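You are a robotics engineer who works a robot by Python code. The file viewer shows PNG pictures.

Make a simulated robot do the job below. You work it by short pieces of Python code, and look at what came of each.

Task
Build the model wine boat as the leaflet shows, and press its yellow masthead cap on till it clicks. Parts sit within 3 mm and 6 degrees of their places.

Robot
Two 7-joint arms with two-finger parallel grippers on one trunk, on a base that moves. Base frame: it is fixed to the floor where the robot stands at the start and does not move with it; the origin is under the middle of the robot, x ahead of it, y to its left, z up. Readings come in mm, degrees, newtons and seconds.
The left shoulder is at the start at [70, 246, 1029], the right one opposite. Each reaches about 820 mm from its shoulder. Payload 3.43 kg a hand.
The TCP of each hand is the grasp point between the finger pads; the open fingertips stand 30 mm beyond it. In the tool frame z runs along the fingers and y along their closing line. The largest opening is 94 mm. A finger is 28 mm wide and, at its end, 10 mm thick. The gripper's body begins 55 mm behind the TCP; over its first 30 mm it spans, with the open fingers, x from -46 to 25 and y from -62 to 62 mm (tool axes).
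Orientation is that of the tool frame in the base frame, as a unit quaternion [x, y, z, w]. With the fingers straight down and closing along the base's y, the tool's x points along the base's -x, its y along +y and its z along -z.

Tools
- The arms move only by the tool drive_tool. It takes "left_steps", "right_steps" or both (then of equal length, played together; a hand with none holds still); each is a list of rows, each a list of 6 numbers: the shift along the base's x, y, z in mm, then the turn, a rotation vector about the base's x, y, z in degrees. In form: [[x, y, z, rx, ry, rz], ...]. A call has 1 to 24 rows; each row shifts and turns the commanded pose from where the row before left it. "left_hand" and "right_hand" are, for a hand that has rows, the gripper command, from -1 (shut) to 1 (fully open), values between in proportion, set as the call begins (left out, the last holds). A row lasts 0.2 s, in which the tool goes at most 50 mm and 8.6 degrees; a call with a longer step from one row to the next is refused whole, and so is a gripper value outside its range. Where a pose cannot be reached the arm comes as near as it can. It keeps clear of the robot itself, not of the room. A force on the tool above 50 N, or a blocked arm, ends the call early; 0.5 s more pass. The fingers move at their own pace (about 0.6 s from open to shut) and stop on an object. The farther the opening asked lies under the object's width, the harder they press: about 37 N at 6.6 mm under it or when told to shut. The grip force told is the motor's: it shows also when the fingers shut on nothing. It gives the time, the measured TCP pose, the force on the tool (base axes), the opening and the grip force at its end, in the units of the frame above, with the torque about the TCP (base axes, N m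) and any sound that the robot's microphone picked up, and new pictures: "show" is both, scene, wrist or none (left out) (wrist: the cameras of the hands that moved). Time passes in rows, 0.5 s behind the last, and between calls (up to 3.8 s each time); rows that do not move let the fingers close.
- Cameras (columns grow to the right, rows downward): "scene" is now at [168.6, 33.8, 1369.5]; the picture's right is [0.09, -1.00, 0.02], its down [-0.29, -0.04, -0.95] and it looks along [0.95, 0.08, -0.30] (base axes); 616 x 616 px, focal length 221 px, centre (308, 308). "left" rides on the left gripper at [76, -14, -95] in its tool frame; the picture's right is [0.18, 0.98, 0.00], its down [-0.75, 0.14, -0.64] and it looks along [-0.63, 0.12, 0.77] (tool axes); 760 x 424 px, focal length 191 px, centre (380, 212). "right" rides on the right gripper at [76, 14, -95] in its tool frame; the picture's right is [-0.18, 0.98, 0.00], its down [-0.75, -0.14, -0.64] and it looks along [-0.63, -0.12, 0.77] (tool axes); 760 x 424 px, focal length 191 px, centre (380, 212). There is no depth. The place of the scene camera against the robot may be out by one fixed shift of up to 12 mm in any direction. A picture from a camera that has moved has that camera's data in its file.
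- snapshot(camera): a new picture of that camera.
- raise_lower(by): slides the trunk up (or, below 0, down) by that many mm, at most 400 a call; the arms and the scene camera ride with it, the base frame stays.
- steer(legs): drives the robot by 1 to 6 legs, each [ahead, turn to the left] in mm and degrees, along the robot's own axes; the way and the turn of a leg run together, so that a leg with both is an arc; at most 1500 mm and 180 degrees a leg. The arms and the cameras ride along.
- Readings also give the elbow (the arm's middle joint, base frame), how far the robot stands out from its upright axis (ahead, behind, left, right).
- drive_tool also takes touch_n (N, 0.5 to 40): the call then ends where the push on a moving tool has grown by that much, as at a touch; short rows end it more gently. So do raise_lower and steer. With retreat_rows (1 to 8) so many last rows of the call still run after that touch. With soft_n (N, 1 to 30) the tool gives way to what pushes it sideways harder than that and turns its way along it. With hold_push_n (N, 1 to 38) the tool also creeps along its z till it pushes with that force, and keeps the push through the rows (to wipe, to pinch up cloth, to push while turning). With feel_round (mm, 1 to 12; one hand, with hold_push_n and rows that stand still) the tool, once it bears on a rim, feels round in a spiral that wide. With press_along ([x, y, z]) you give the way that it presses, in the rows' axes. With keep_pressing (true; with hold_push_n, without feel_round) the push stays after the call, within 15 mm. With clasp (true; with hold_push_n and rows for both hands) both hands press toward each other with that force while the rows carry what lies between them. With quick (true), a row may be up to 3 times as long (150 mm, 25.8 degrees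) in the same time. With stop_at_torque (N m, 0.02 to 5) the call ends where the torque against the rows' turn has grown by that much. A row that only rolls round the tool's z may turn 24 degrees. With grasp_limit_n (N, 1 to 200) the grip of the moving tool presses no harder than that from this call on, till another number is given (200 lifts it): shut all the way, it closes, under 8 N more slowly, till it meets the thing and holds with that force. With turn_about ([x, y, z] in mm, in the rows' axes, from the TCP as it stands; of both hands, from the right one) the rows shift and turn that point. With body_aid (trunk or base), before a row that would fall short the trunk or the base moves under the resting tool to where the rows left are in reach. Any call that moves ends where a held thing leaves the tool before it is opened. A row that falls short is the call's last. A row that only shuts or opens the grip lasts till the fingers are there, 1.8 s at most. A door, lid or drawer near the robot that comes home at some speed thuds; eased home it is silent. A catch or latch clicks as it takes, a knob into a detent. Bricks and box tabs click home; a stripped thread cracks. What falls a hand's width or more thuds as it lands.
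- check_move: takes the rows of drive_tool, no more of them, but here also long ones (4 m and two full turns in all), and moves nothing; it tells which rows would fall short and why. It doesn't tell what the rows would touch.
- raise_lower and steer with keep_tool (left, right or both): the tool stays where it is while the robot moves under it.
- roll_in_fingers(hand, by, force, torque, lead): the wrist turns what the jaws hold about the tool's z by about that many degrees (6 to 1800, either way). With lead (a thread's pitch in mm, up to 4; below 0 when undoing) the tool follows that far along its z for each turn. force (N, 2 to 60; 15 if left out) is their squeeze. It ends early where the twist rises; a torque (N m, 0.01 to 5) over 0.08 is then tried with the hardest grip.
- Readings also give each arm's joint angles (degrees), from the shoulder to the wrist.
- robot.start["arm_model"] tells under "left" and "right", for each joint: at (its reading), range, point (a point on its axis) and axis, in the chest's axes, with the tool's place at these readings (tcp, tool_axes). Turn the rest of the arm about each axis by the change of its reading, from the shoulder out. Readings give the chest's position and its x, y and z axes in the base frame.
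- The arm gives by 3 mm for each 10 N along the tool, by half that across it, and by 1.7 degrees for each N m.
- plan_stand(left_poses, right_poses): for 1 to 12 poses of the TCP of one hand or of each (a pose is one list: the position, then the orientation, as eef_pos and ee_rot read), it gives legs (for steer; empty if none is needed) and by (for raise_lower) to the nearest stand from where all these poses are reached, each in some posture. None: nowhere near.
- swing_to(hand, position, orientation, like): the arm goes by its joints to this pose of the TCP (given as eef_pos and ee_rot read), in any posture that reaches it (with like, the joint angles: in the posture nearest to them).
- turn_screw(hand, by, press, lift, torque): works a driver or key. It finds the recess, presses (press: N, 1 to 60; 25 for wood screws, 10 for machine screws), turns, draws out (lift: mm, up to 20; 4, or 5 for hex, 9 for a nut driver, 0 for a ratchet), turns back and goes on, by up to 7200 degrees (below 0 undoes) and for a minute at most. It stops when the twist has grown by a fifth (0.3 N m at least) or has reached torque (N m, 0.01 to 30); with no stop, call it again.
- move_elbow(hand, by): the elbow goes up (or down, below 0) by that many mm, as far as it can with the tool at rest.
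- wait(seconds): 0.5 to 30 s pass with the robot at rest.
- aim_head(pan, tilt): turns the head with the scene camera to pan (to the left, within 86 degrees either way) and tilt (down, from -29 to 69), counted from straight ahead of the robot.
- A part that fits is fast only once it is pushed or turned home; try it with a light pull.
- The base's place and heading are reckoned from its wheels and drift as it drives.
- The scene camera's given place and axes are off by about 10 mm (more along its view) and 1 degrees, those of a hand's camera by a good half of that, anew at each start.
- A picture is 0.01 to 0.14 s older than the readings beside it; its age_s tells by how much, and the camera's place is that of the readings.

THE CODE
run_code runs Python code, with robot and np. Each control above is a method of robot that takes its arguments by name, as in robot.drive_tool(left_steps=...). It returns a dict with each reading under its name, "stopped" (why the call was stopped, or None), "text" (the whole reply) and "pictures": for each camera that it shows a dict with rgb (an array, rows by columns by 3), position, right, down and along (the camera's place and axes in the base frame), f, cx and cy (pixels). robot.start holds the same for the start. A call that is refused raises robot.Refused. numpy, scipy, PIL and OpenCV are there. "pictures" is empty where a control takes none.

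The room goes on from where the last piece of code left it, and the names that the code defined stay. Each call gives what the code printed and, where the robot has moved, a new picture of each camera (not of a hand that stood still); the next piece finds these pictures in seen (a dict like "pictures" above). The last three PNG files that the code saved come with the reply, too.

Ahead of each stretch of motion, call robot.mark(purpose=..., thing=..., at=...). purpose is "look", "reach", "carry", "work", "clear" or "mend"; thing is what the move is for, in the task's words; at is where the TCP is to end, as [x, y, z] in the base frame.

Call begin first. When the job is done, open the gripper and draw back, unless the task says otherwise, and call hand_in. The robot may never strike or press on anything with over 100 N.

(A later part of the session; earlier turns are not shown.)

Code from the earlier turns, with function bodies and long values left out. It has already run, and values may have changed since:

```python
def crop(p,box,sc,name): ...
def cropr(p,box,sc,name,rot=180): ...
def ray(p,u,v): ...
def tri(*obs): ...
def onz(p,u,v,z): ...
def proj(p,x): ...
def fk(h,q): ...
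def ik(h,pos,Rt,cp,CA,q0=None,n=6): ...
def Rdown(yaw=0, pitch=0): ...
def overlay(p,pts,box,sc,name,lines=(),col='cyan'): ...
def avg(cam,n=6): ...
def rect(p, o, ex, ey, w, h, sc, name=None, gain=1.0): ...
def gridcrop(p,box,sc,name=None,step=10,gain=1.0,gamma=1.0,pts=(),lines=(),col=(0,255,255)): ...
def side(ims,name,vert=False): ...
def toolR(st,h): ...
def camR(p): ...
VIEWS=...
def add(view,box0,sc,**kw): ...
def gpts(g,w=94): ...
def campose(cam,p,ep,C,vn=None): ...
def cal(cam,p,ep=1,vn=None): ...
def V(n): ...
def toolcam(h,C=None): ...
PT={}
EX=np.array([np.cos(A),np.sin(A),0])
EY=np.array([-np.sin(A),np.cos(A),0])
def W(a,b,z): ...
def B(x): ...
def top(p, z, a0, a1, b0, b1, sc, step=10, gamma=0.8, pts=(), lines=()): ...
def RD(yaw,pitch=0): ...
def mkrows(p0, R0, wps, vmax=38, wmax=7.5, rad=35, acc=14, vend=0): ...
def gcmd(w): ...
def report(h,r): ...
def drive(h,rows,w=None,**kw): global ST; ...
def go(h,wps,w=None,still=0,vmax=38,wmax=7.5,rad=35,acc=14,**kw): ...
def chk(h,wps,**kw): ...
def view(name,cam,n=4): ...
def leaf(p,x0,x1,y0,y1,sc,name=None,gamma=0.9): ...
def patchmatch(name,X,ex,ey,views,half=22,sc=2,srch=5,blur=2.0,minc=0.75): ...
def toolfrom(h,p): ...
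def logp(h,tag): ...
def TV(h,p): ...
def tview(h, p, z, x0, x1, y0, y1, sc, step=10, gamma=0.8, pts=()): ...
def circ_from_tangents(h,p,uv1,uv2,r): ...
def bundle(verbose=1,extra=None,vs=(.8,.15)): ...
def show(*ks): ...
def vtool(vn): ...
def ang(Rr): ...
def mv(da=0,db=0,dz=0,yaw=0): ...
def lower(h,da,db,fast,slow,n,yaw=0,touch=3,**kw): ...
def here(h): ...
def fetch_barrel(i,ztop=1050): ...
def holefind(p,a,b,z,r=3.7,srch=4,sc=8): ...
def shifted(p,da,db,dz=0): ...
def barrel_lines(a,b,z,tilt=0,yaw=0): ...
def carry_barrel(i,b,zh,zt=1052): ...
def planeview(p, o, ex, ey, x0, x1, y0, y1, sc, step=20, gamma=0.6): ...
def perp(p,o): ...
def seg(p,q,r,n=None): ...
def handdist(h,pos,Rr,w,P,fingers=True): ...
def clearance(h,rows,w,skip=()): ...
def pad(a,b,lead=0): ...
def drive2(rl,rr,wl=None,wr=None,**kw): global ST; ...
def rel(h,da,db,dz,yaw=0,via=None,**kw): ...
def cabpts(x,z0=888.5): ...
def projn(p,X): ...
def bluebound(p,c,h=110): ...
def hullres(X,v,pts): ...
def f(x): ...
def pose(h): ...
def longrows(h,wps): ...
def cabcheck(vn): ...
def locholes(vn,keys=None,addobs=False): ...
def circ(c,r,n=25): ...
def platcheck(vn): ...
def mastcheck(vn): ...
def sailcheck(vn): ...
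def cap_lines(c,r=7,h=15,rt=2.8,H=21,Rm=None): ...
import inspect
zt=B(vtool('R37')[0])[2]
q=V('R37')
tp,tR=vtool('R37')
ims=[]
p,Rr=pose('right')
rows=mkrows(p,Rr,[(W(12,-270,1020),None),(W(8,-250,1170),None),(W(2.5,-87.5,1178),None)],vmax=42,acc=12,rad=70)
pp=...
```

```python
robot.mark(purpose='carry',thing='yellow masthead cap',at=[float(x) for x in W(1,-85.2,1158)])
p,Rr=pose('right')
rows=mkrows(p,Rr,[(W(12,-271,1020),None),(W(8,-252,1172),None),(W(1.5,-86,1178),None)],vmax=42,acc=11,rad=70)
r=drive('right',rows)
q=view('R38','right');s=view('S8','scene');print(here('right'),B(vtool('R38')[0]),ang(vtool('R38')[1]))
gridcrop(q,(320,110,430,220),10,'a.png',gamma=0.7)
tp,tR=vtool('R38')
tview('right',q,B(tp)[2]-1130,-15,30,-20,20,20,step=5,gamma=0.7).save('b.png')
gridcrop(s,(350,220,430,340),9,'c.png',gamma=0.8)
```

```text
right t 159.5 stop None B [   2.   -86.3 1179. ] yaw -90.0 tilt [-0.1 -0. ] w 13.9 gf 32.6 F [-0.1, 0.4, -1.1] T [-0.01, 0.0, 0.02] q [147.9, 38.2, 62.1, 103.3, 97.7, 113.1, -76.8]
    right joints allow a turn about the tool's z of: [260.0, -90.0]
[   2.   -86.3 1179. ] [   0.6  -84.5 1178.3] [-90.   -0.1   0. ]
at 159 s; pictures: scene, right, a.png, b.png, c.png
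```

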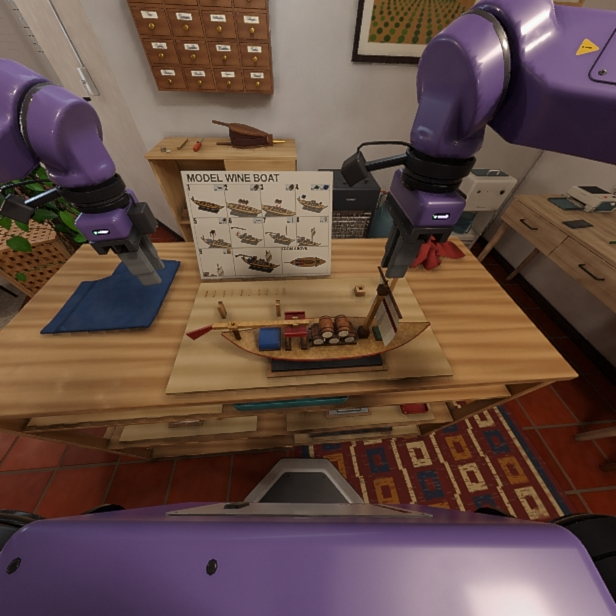

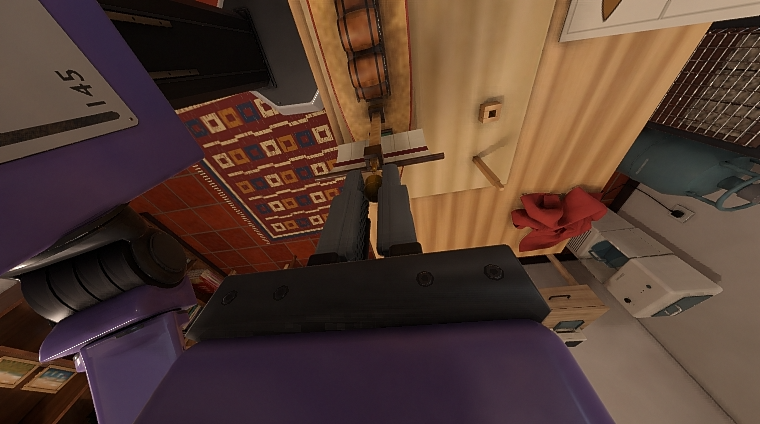

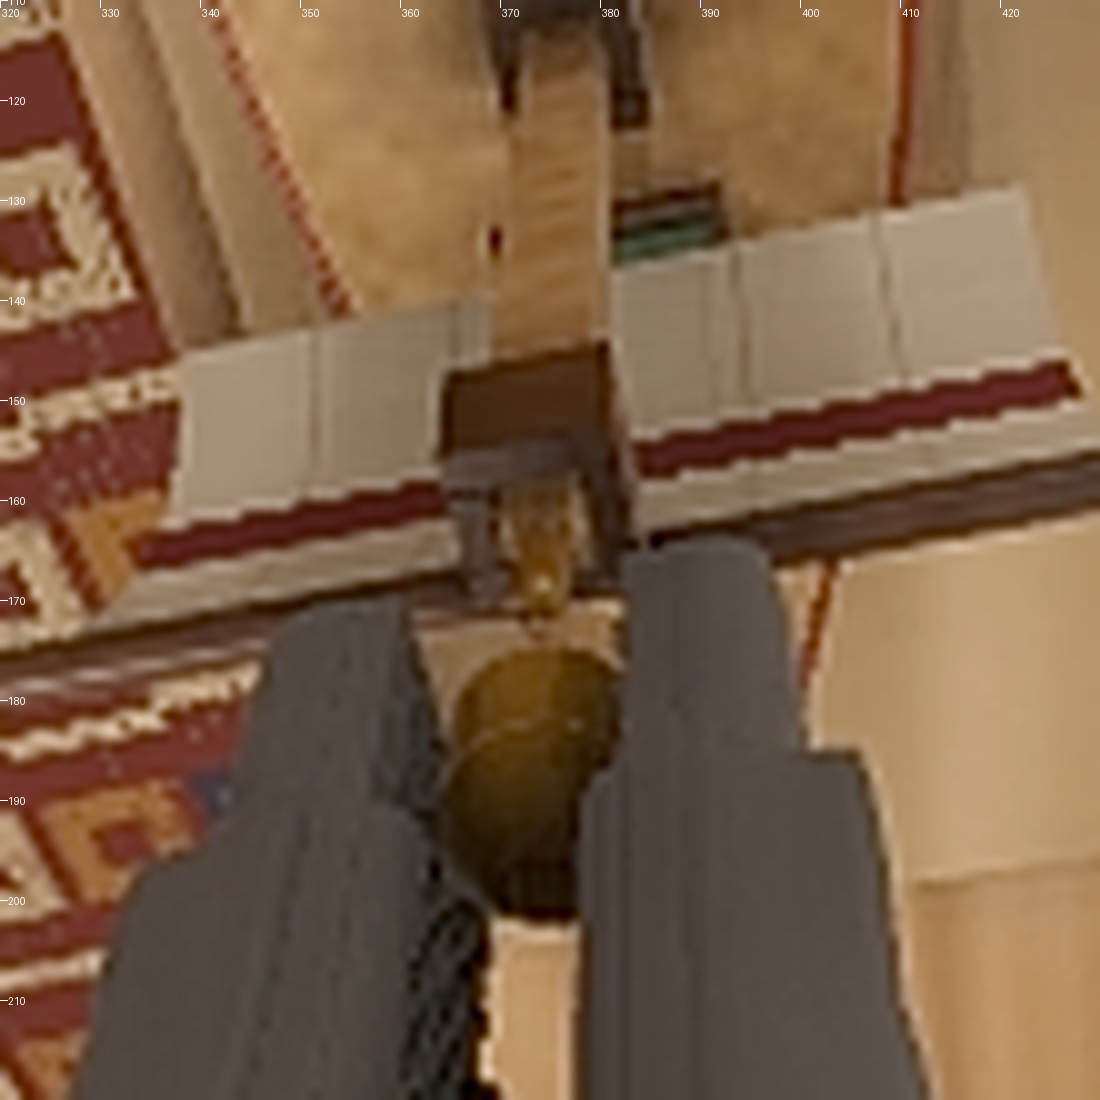

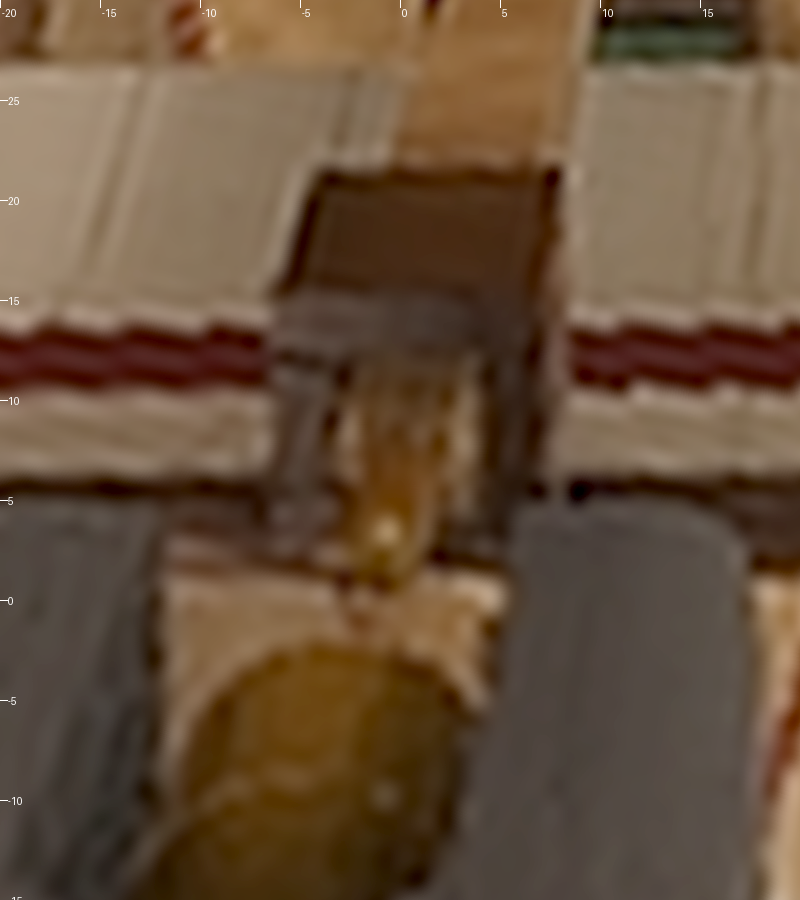

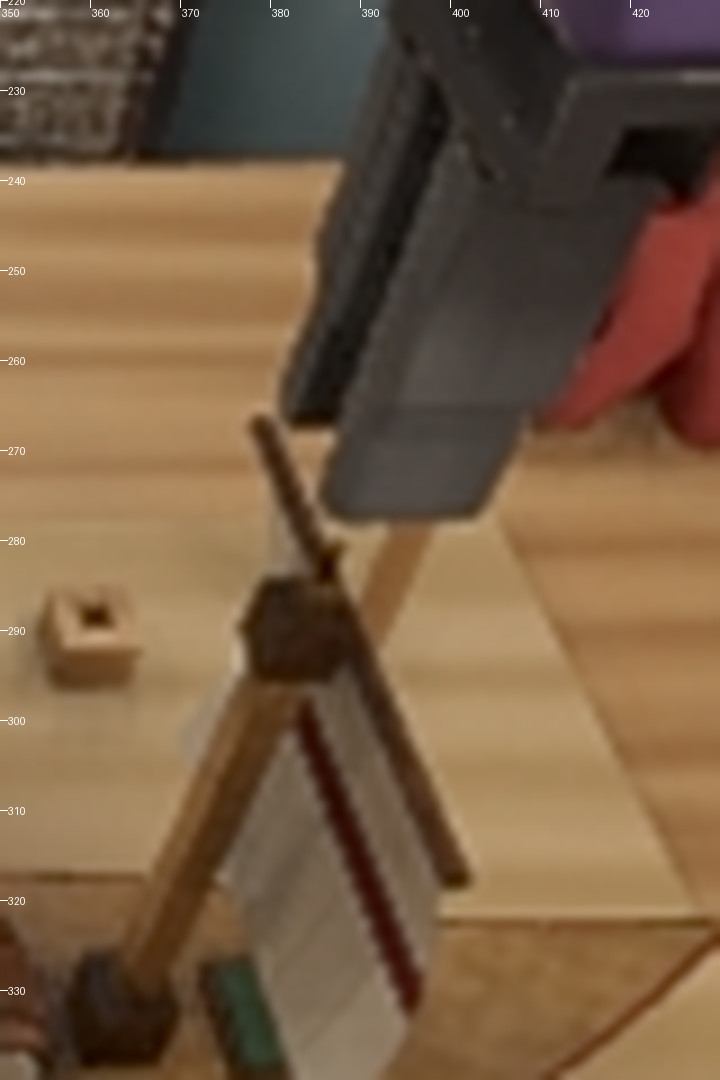

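```python
q=view('R38','right',12);s=view('S8','scene',12);tp,tR=vtool('R38');print(B(tp))
print({k:(np.round(B(v),1) if np.shape(v)==(3,) else None) for k,v in PT.items()} if isinstance(PT,dict) else PT)
print(list(VIEWS.keys()))
gridcrop(q,(358,140,392,184),26,'a.png',gamma=0.6,step=2)
gridcrop(s,(372,262,408,300),28,'b.png',gamma=0.7,step=2)
print(B(s['position']),B(q['position']))
```

```text
[   0.6  -84.5 1178.3]
{'boardBL': array([261.6, 359.5, 888.8]), 'leafBL': array([287.6, 365.7, 881.8]), 'oarhole': array([126.4, 239.8, 944.8]), 'oarend': array([126.7,  89.9, 941.9]), 'blade': array([126.9, 339.7, 918.9]), 'footF': array([163.7,  51.7, 892.3]), 'footR': array([177.1,  21.1, 892.4]), 'footL': array([205.4,  69.8, 892.3]), 'leafBR': array([284.8, -53.7, 882.4]), 'masttop': array([ 189.8, -128.6, 1061.1]), 'gL': array([174.4, -53.7, 893.7]), 'gB': array([185.7, -81.1, 894.1]), 'gR': array([158.4, -91.5, 894. ]), 'gF': array([146.7, -64.9, 893.6]), 'gknob': array([166.2, -72.4, 905.4]), 'captop': array([  11.9, -262.4,  909.7]), 'bow': array([  -0.1, -223.1,  994.8]), 'step': array([  1.3, -78.5, 981.1]), 'hFB': array([  18.1, -139.8,  961.3]), 'hFS': array([  17.6, -106.2,  960.9]), 'hNS': array([ -15.9, -105.8,  960.7]), 'hNB': array([ -15.5, -140.1,  961.4]), 'yardF': array([ 241.6, -229. ,  997.7]), 'yardN': array([ 118.6, -229.1,  997.6]), 'sailpin': array([ 179.9, -218.6, 1007.2]), 'HFS': array([ 24.3,  89.5, 967.4]), 'HFB': array([ 24.4,  55.7, 967.4]), 'cFS': array([ 28.6, 150. , 961.3]), 'stern': array([ -0.3, 224.5, 995.2]), 'leafTL': array([ 437.8,  365.6, 1143.6]), 'leafTR': array([ 415.7,  -51.2, 1149.3]), 'FR': array([ -78.2, -294.5,  888.2]), 'FL': array([-76.5, 359.6, 888.5]), 'tabFR': array([ -99.3, -613.7,  877.3]), 'pintop': array([   1.4,  195.1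, 1028.6]), 'cNS': array([-25. , 150.1, 961.8]), 'l5': array([ 374.1,  342.3, 1034.8]), 'lplat': array([ 356.7,  307.5, 1004.7]), 'lb5': array([342.7, 292.7, 980.9]), 'l9': array([329.6, 342.4, 957.7]), 'lsail': array([299.7, 302.7, 906.3]), 'l1': array([ 392.3,  287.6, 1066.7]), 'lfin': array([309.6, 166.4, 924.5]), 'ltop': array([305.3,  27.2, 924.7]), 'l3': array([ 393.6,  106.7, 1071. ]), 'l4': array([ 394.5,    7. , 1075.8]), 'l8': array([347.8,   7.7, 993.9]), 'l7': array([349. , 106.9, 993.5]), 'd3bf': array([ 14.8, -28.8, 950.3]), 'd3bn': array([ -9.8, -28.8, 950.3]), 'd3tf': array([ 13.4, -26.7, 974.2]), 'd2tf': array([ 13.8,   6.2, 974.2]), 'd2bf': array([ 15. ,   7.1, 950.3]), 'd2bn': array([ -9.9,   6.9, 950.3]), 'd1tf': array([ 13.7,  39.3, 974.2]), 'railF': array([ 23.5,  41.2, 973.2]), 'HNB': array([-21.5,  55.7, 967.4]), 'HNS': array([-21.4,  89.6, 967.5]), 'boardBR': array([ 260.1, -297.6,  888.7]), 'nlTB': array([178. ,  14.5, 951.5]), 'nlTS': array([160.8,  54.5, 951.4]), 'nlBB': array([176.3,  14.8, 940.5]), 'nlBS': array([159.3,  54.1, 940.6]), 'flTB': array([226.7,  35.6, 951.6]), 'flTS': array([209. ,  75.5, 951.8]), 'flBS': array([208.7,  75.7, 940.6]), 'npB': array([185.2,  37.6, 957.7]), 'npS': array([181.1,  46.6, 957.7]), 'fpB': array([201.5,  44.5, 957.7]), 'fpS': array([197.1,  53.1, 957.9]), 'obSN': array([118.5, 248.7, 944.6]), 'obSF': array([134.5, 249. , 944.4]), 'obBF': array([134. , 230.6, 944.8]), 'oeN': array([121.8, 279.4, 944.5]), 'oeF': array([131.4, 279.9, 944.5]), 'posttop': array([   1.3,  195.6, 1012.2]), 'hoBF': array([ 203.7, -141.2,  911.7]), 'hoBN': array([ 176.8, -142. ,  911.8]), 'hoSN': array([ 177. , -115.2,  911.8]), 'shBF': array([ 195.3, -133.2, 1028.9]), 'shBN': array([ 185.8, -133.2, 1028.7]), 'shSN': array([ 185.6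, -123.5, 1029. ]), 'teBN': array([ 186.7, -131.6, 1050.6]), 'teBF': array([ 193.3, -131.6, 1050.4]), 'teSN': array([ 186.4, -125.3, 1050.4]), 'sqFB': array([  6.4, -83.3, 980.6]), 'sqNB': array([ -4.4, -83.7, 980.8]), 'sqNS': array([ -4.4, -73.1, 981. ]), 'sqFS': array([  6.6, -72.8, 981. ]), 'coNB': array([ 172. , -226. , 1005.2]), 'coNS': array([ 171.8, -210.9, 1005.9])}
['S0', 'R0', 'L0', 'S1', 'S2', 'R2', 'L2', 'L3', 'L4', 'L5', 'L6', 'L7', 'L8', 'L9', 'L10', 'L11', 'L12', 'L13', 'L14', 'L15', 'L16', 'L17', 'L18', 'L19', 'L20', 'L21', 'L22', 'L23', 'L24', 'L25', 'L26', 'L27', 'L28', 'L29', 'S3', 'R3', 'L30', 'R4', 'R5', 'R6', 'R7', 'R8', 'R9', 'R10', 'R11', 'R12', 'R13', 'R14', 'R15', 'R16', 'R17', 'R18', 'L31', 'R19', 'L32', 'L33', 'L34', 'S4', 'L35', 'S5', 'R20', 'R21', 'L36', 'R22', 'R23', 'R24', 'R25', 'R26', 'R27', 'R28', 'R29', 'S6', 'R30', 'R31', 'R32', 'R33', 'R34', 'R35', 'S7', 'R36', 'R37', 'R38', 'S8']
[-258.4   77.1 1384.9] [  19.4  -11.7 1268.8]
at 159 s; pictures: a.png, b.png
```

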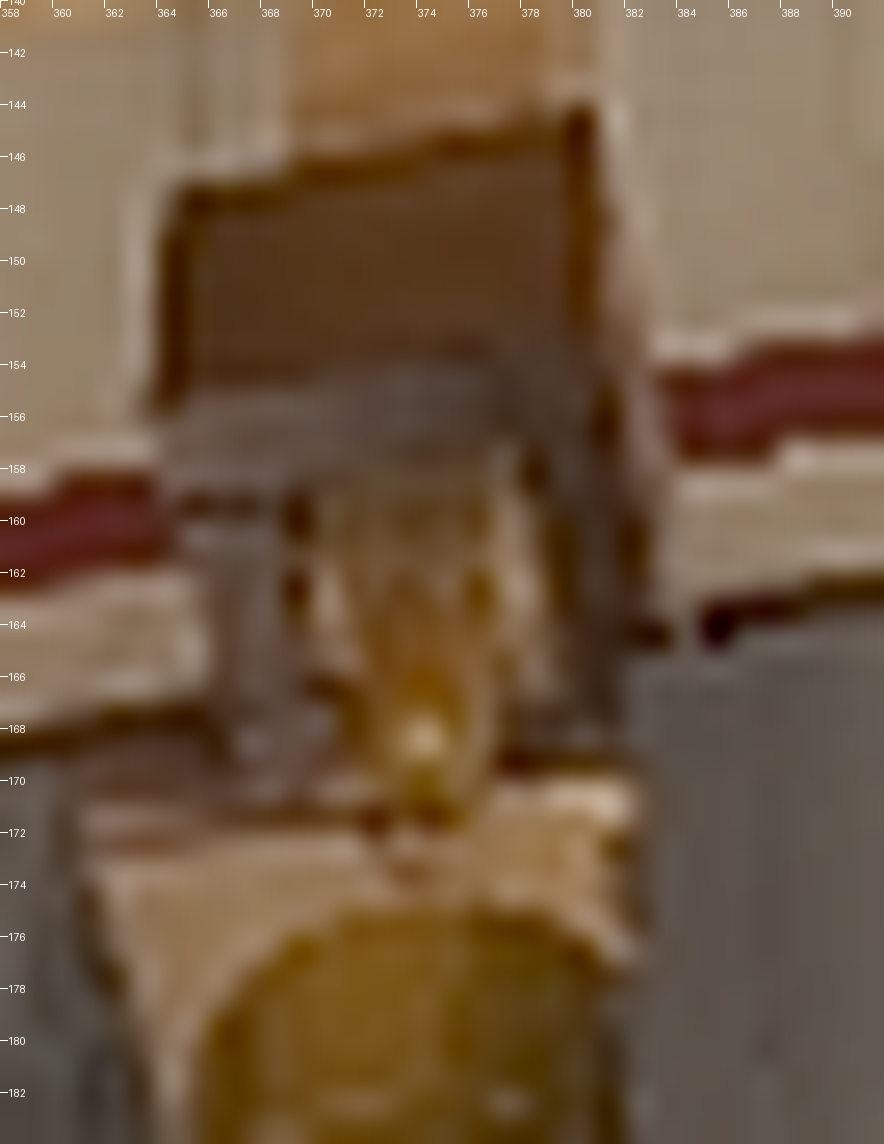

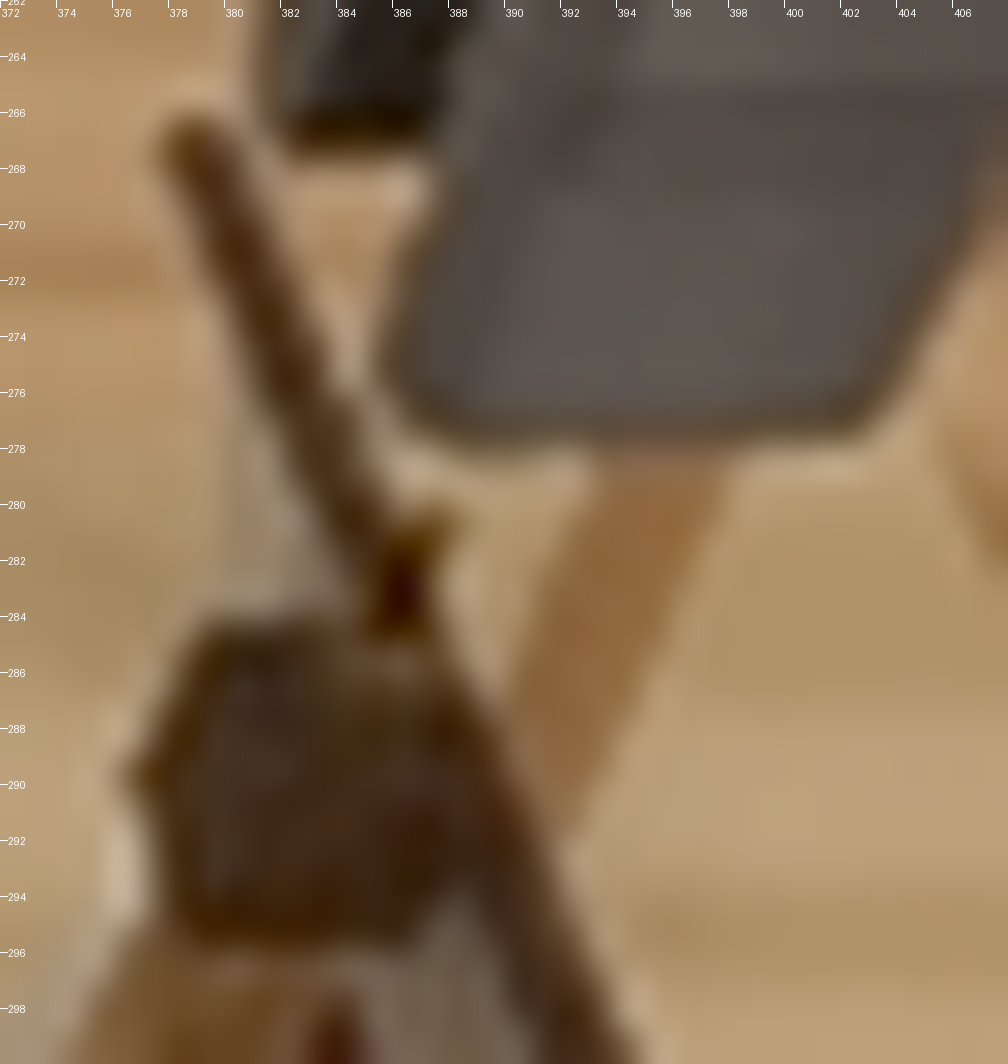

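```python
q=V('R38');s=V('S8')
print('bow',proj(q,PT['bow']))
def sq(c,w): return [c+w/2*(i*EX+j*EY) for i,j in ((1,1),(1,-1),(-1,-1),(-1,1),(1,1))]
def mastl(a,b,zt=1129.7,lean=2.2):
    k=np.tan(np.radians(lean));c=lambda z:W(a,b+k*(zt-z),z)
    return [circ(c(zt-2.5),2.5),[c(zt),c(zt-10.7)],sq(c(zt-10.7),6.6),sq(c(zt-16.7),15),sq(c(zt-31.7),15)]
ims=[];ims2=[]
for a,b in ((-0.7,-84.3),(-0.7,-83.3),(-0.7,-82.3)):
    ims.append(gridcrop(q,(360,142,388,178),18,None,gamma=0.6,step=0,lines=mastl(a,b)))
    tipl=[[tp+tR.apply([x,y,30]) for x,y in ((-10,-17),(10,-17),(10,-7),(-10,-7),(-10,-17))],[tp+tR.apply([x,y,30]) for x,y in ((-10,17),(10,17),(10,7),(-10,7),(-10,17))]]
    ims2.append(gridcrop(s,(374,262,406,300),16,None,gamma=0.7,step=0,lines=mastl(a,b)+tipl))
side(ims,'a.png');side(ims2,'b.png')
# earlier pictures of the pin from the side
for n in ('R21','R22','R23','R24','R25','R26','R27','R28','R29','R30','R31','R32','R33'):
    print(n,B(vtool(n)[0]),ang(vtool(n)[1]))
```

```text
bow [393.38 203.4 ]
R21 [ 191.1 -126.8 1019.6] [90.  -0.1 -0.1]
R22 [ 191.2 -127.3 1019.9] [90.  -0.1 -0.1]
R23 [  -2.1  -75.2 1118.1] [90.2 -0.1 -0.1]
R24 [   0.3  -77.4 1113.8] [90.1 -0.1 -0.2]
R25 [   0.2  -77.6 1088. ] [90.2  0.3 -0.2]
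R26 [  -1.   -78.1 1086.9] [90.1  0.  -0.1]
R27 [ 178.7 -221.5 1057.9] [-180.3   -0.4   -0.1]
R28 [ 180.8 -221.6 1022.6] [-179.9    0.1   -0.2]
R29 [ 178.9 -219.9 1022.8] [-179.9    0.2    0. ]
R30 [   0.6  -77.4 1173.7] [-179.9   -0.2    0.1]
R31 [   0.6  -79.9 1165. ] [-179.9   -0.2    0.1]
R32 [  -1.3  -79.9 1131. ] [-179.8   -0.2    0.2]
R33 [  -0.3  -78.5 1128.9] [-179.8   -0.2    0.2]
at 159 s; pictures: a.png, b.png
```

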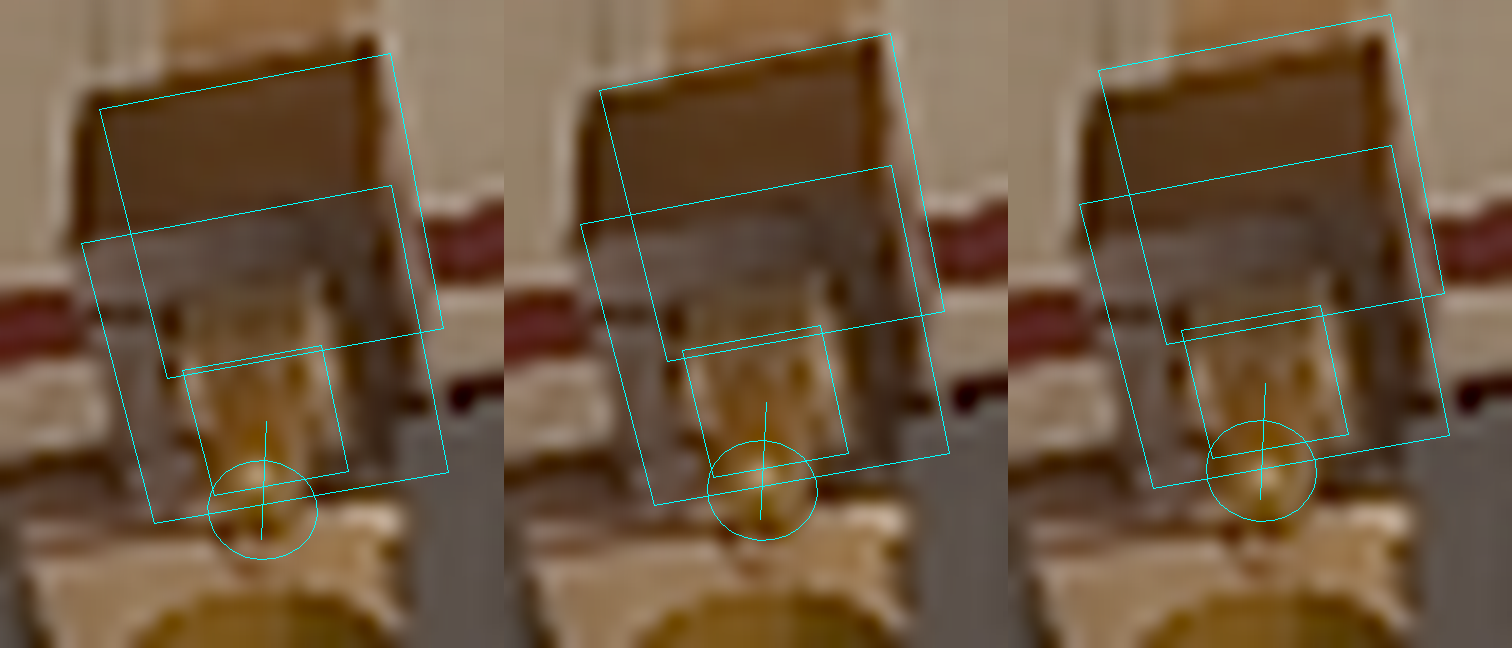

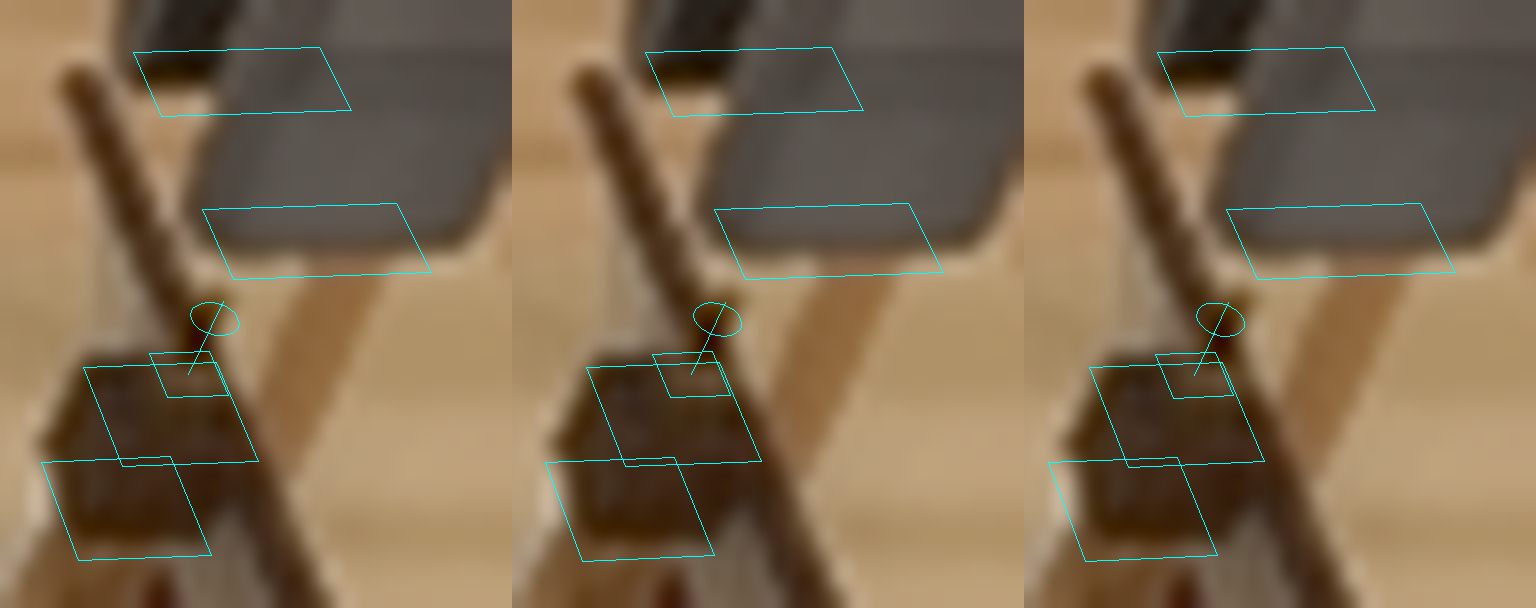

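```python
ims=[]
for n,x in (('R20',PT['masttop']),('R21',PT['masttop']),('R27',W(0,-78.5,1125)),('R30',W(0,-78.5,1125)),('R32',W(0,-79.5,1125)),('L36',W(0,-78.5,1125)),('R19',PT['masttop']),('R26',W(0,-78.5,1125))):
    p_=V(n);u,v=proj(p_,x);print(n,u,v,np.linalg.norm(p_['position']-x))
    if 20<u<740 and 20<v<404:
        ims.append(gridcrop(p_,(int(u)-20,int(v)-24,int(u)+20,int(v)+24),8,None,gamma=0.6,step=0))
side(ims[:4],'a.png')
if len(ims)>4: side(ims[4:],'b.png')
```

```text
R20 371.92133029206786 176.4291151838463 150.6689945357364
R21 373.31112371872496 266.3139581039836 88.0262246053145
R27 275.98782183088963 400.6796514588104 300.4726099690647
R30 377.5477174441331 172.04886193420398 158.21152503456014
R32 373.4680478646175 202.6922521447622 121.57325954828882
L36 263.80140416994516 364.0898091866549 494.9372640896745
R19 371.41194476277883 175.76100589695153 150.59509143408883
R26 369.2190695646084 262.38721045746126 91.52379126146349
at 159 s; pictures: a.png, b.png
```

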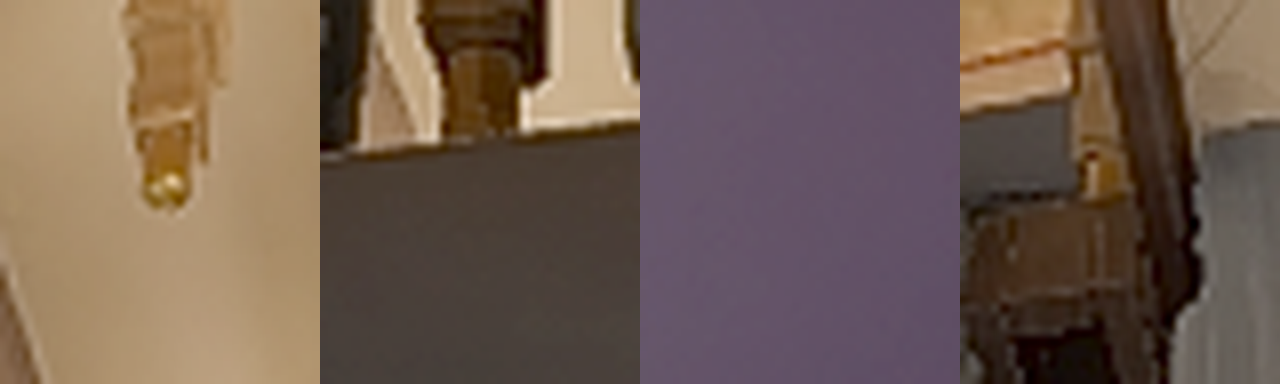

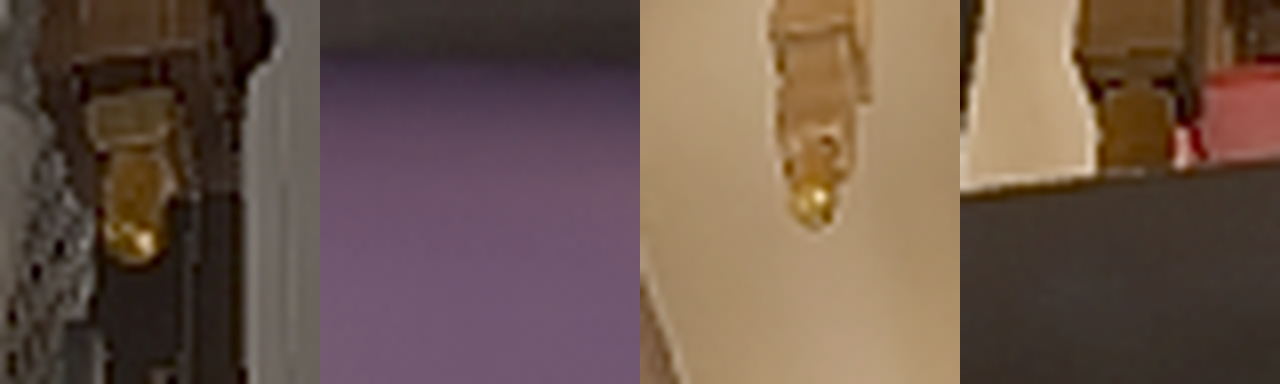

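```python
rows=rel('right',-1.1,0.5,-14,vmax=6,acc=3)
print(rows)
r=drive('right',rows,touch_n=2.5)
q=view('R39','right',8);s=view('S9','scene');tp,tR=vtool('R39');print(here('right'),B(tp),ang(tR))
cb=tp+tR.apply([0.7,0,31.1]);print('cap bottom',B(cb))
ims=[gridcrop(q,(355,145,395,210),14,None,gamma=0.6,step=0,lines=l) for l in ([],mastl(-0.7,-83.3)+cap_lines(cb,r=7.1,h=12))]
side(ims,'a.png')
```

```text
[[-0.19, 0.066, -2.333, 0.0, 0.0, 0.0], [-0.381, 0.131, -4.667, 0.0, 0.0, 0.0], [-0.381, 0.131, -4.667, 0.0, 0.0, 0.0], [-0.19, 0.066, -2.333, 0.0, 0.0, 0.0]]
right t 160.7 stop None B [   0.6  -85.4 1165.8] yaw -90.0 tilt [ 0.  -0.1] w 13.9 gf 32.0 F [0.1, 0.6, -0.6] T [-0.01, 0.03, 0.02] q [146.8, 39.1, 62.2, 105.6, 97.5, 110.8, -74.5]
    right joints allow a turn about the tool's z of: [250.0, -100.0]
[   0.6  -85.4 1165.8] [   0.4  -83.5 1165.9] [-90.   0.  -0.]
cap bottom [   0.4  -82.9 1134.8]
at 161 s; pictures: scene, right, a.png
```

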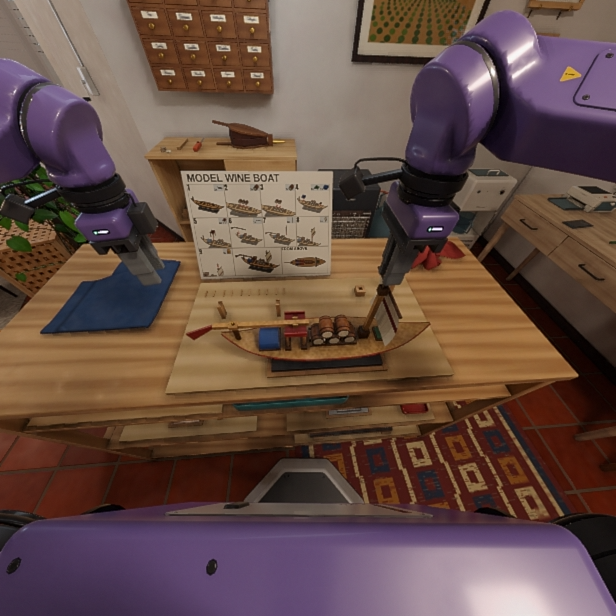

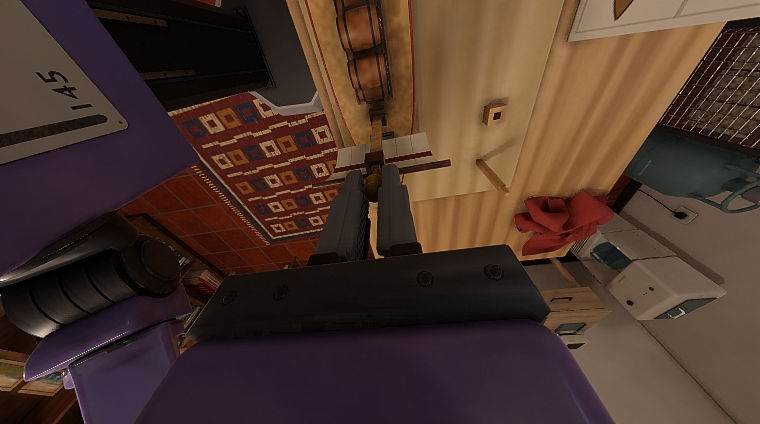

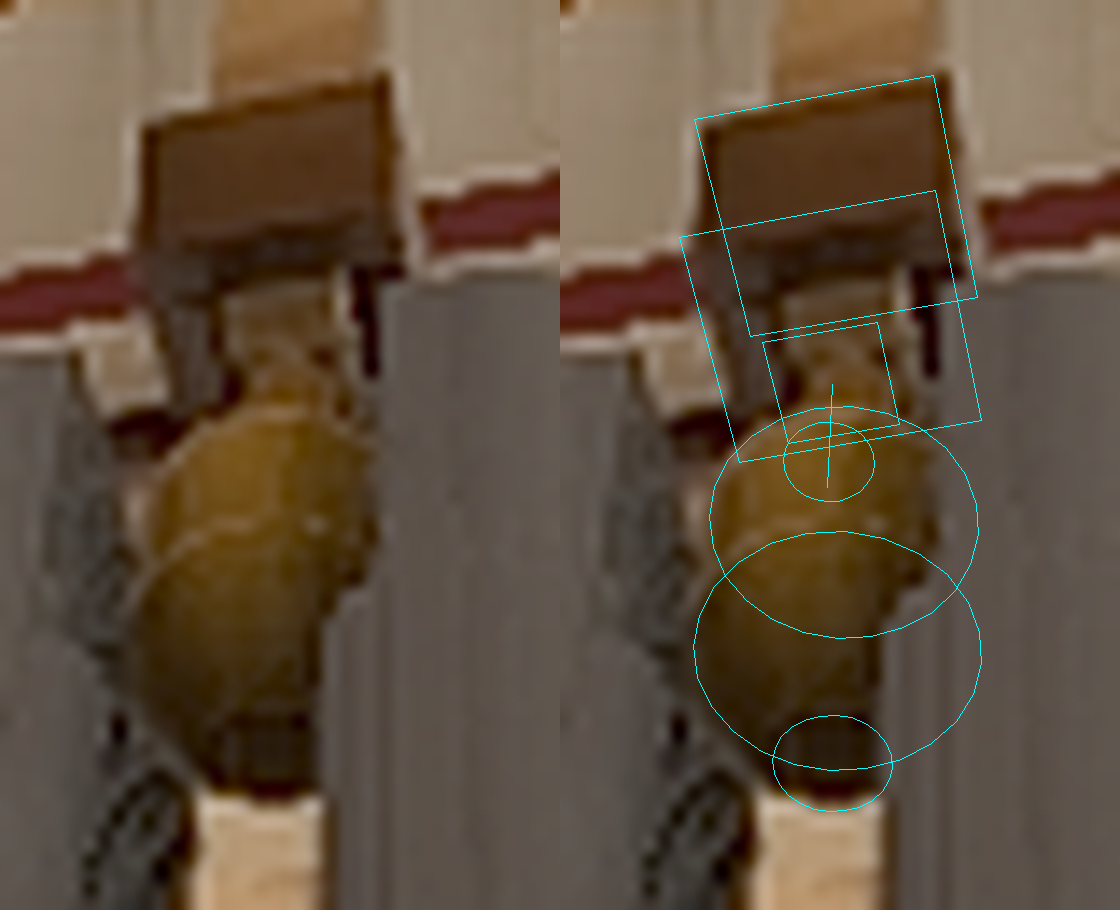

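```python
rows=[mv(-0.15,-0.3,-1.5),mv(-0.1,-0.25,-1.5)]+[mv(0,0,-1.5)]*10
r=drive('right',rows,touch_n=3)
print(r['text'])
q=view('R40','right',8);s=view('S10','scene');tp,tR=vtool('R40');print(here('right'),B(tp),ang(tR))
cb=tp+tR.apply([0.7,0,31.1]);print('cap bottom',B(cb))
ims=[gridcrop(q,(355,145,395,210),14,None,gamma=0.6,step=0,lines=l) for l in ([],mastl(-0.2,-83.7)+cap_lines(cb,r=7.1,h=12))]
side(ims,'a.png')
gridcrop(s,(350,240,430,350),9,'b.png',gamma=0.8)
```

```text
right t 163.3 stop stopped in row 11 (right hand): the force on the tool changed by as much as was asked; the commanded pose now lies on the row's line, as far along as the tool got B [   2.1  -85.6 1152.1] yaw -89.9 tilt [-0. -0.] w 13.9 gf 32.3 F [-0.9, -0.4, 1.3] T [0.02, -0.01, -0.01] q [145.6, 39.8, 62.0, 107.2, 97.3, 108.8, -72.9]
    right joints allow a turn about the tool's z of: [250.0, -100.0]
    stopped in row 11 (right hand): the force on the tool changed by as much as was asked; the commanded pose now lies on the row's line, as far along as the tool got
time_s: 163.3
left_eef_pos: [781.3, 204.6, 1128.6]
left_ee_rot: [0.605, 0.796, -0.002, 0.003]
left_wrist_force: [-0.2, 0.9, 0.2]
left_wrist_torque: [0.02, -0.03, 0.0]
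left_gripper_width: 30.0
left_finger_force: 0.0
left_joint angles: [157.0, 51.3, 41.0, 105.8, 90.4, 110.9, 106.4]
left_elbow: [499.0, 362.4, 1299.9]
right_eef_pos: [757.3, -213.5, 1152.5]
right_ee_rot: [0.673, 0.74, -0.001, 0.0]
right_wrist_force: [-0.9, -0.4, 1.3]
right_wrist_torque: [0.02, -0.01, -0.01]
right_gripper_width: 13.9
right_finger_force: 32.3
right_joint angles: [145.6, 39.8, 62.0, 107.2, 97.3, 108.8, -72.9]
right_elbow: [553.7, -508.5, 1315.9]
right joints allow a turn about the tool's z of: [250.0, -100.0]
trunk travel left (down, up): [-708.0, 132.0]
robot x, y, heading: [335.5, -99.5, 0.8]
stands out: [500.0, 272.0, 563.0, 464.0]
chest position: [337.3, -79.8, 1130.2]
chest axes: [[0.9999, 0.0107, -0.0001], [-0.0107, 0.9998, -0.0174], [-0.0001, 0.0174, 0.9998]]
head pan, tilt: [-0.1, 50.0]
stopped in row 11 (right hand): the force on the tool changed by as much as was asked; the commanded pose now lies on the row's line, as far along as the tool got
[   2.1  -85.6 1152.1] [   0.9  -84.  1151.7] [-89.9   0.   -0. ]
cap bottom [   1.   -83.3 1120.6]
at 163 s; pictures: scene, right, a.png, b.png
```

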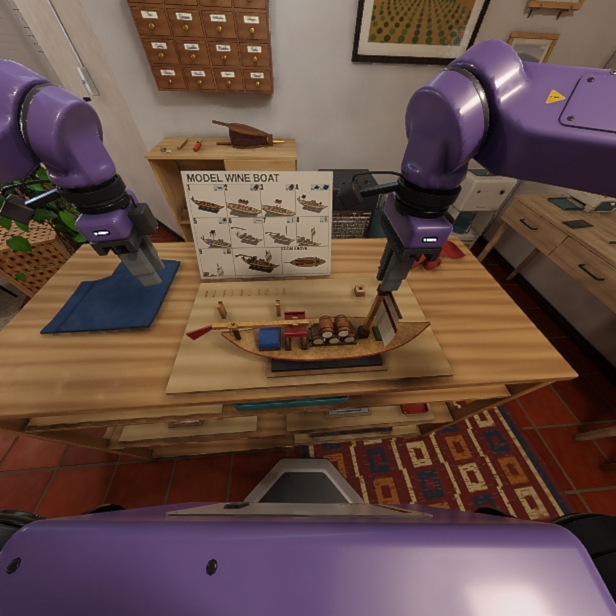

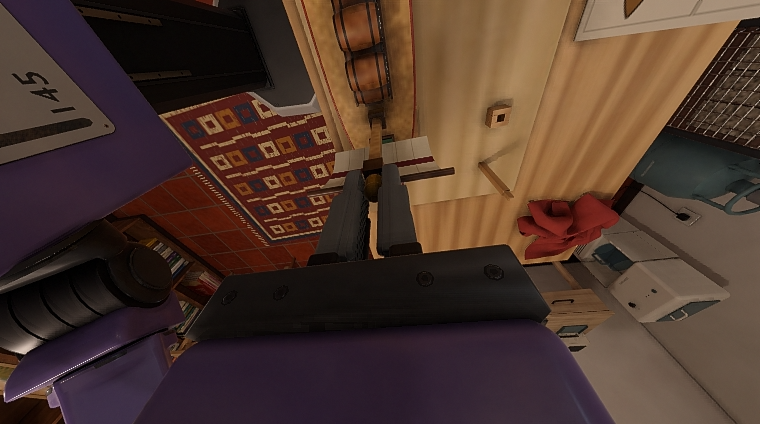

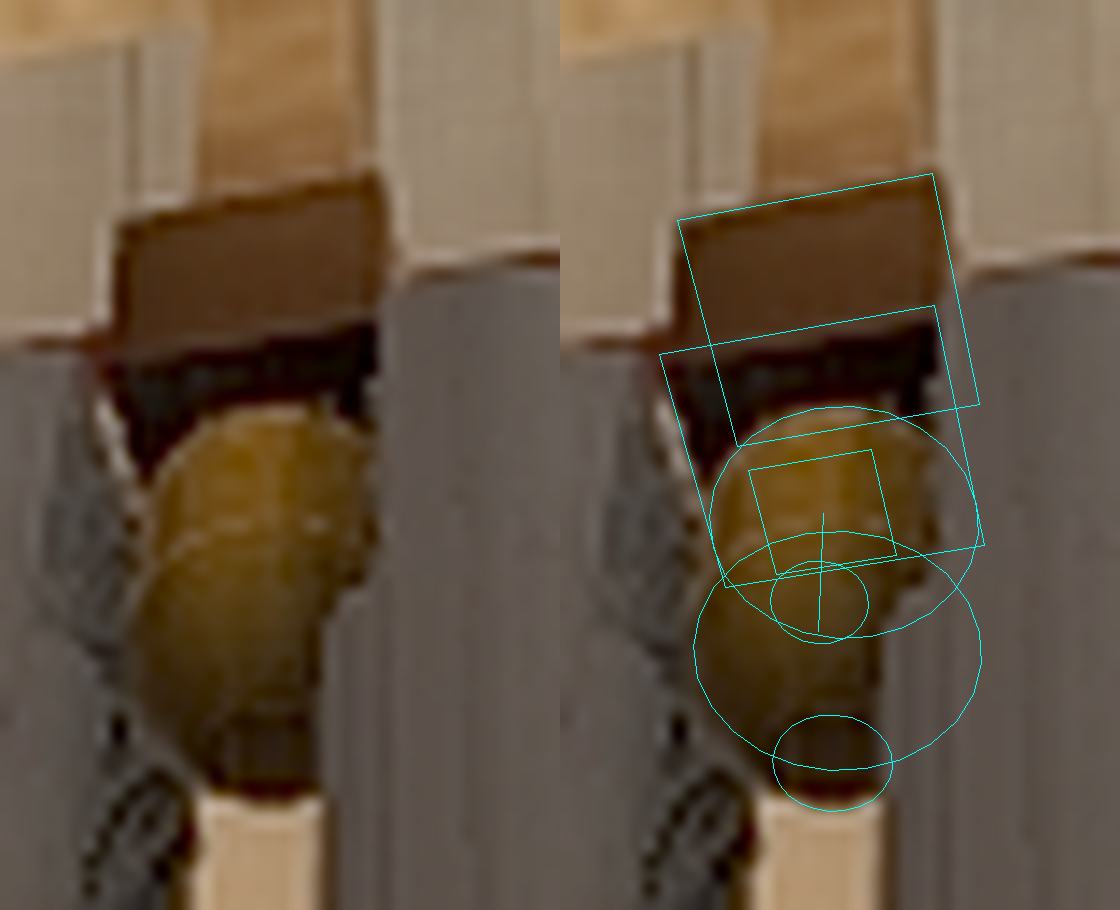

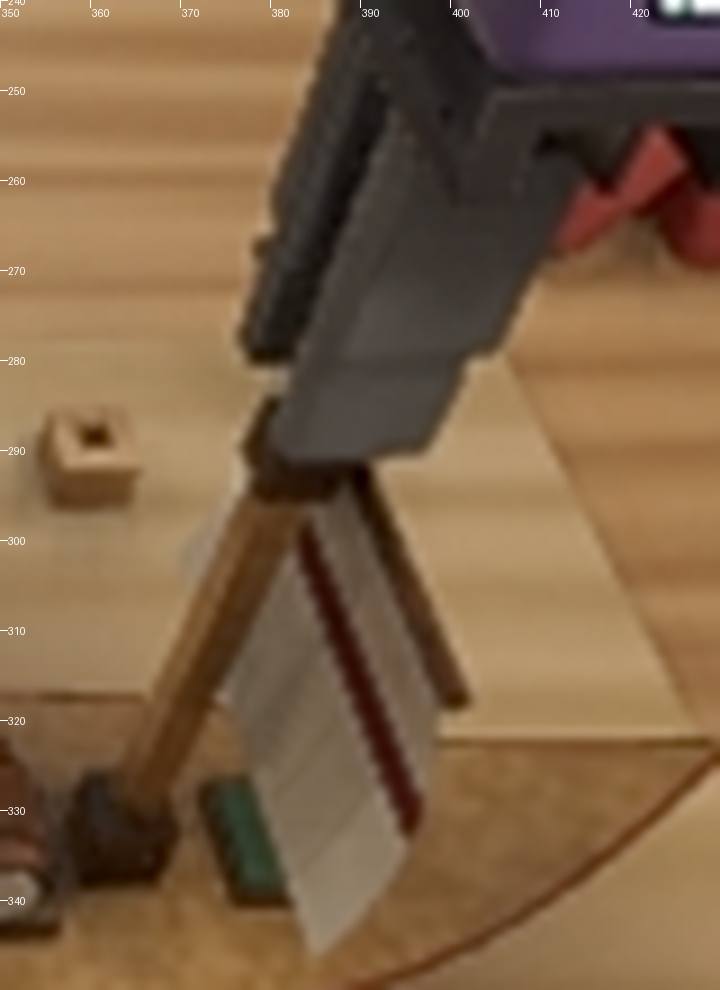

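```python
robot.mark(purpose='work',thing='yellow masthead cap',at=[float(x) for x in W(1,-84.5,1150)])
rows=[mv(-0.15,0,-1.0)]*3+[mv(0,0,-1.0)]*6
r=drive('right',rows,touch_n=15)
print([l for l in r['text'].split('\n') if 'sound' in l or 'click' in l or 'heard' in l])
q=view('R41','right',8);s=view('S11','scene');tp,tR=vtool('R41');print(here('right'),B(tp),ang(tR))
cb=tp+tR.apply([0.7,0,31.1]);print('cap bottom',B(cb))
ims=[gridcrop(V(n),(355,145,395,210),14,None,gamma=0.6,step=0) for n in ('R40','R41')]
side(ims,'a.png')
```

```text
right t 166.1 stop stopped in row 9 (right hand): the force on the tool changed by as much as was asked; the commanded pose now lies on the row's line, as far along as the tool got B [   0.6  -85.3 1151.2] yaw -90.0 tilt [0.3 0.2] w 13.9 gf 32.2 F [-0.6, -0.2, 2.1] T [0.01, 0.0, 0.0] q [145.5, 40.1, 62.1, 107.7, 97.2, 108.3, -72.4]
    right joints allow a turn about the tool's z of: [250.0, -100.0]
    heard: snap
    stopped in row 9 (right hand): the force on the tool changed by as much as was asked; the commanded pose now lies on the row's line, as far along as the tool got
['heard: snap']
[   0.6  -85.3 1151.2] [  -1.5  -83.5 1151. ] [-90.    0.2   0.3]
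cap bottom [  -1.4  -82.6 1119.9]
at 166 s; pictures: scene, a.png
```

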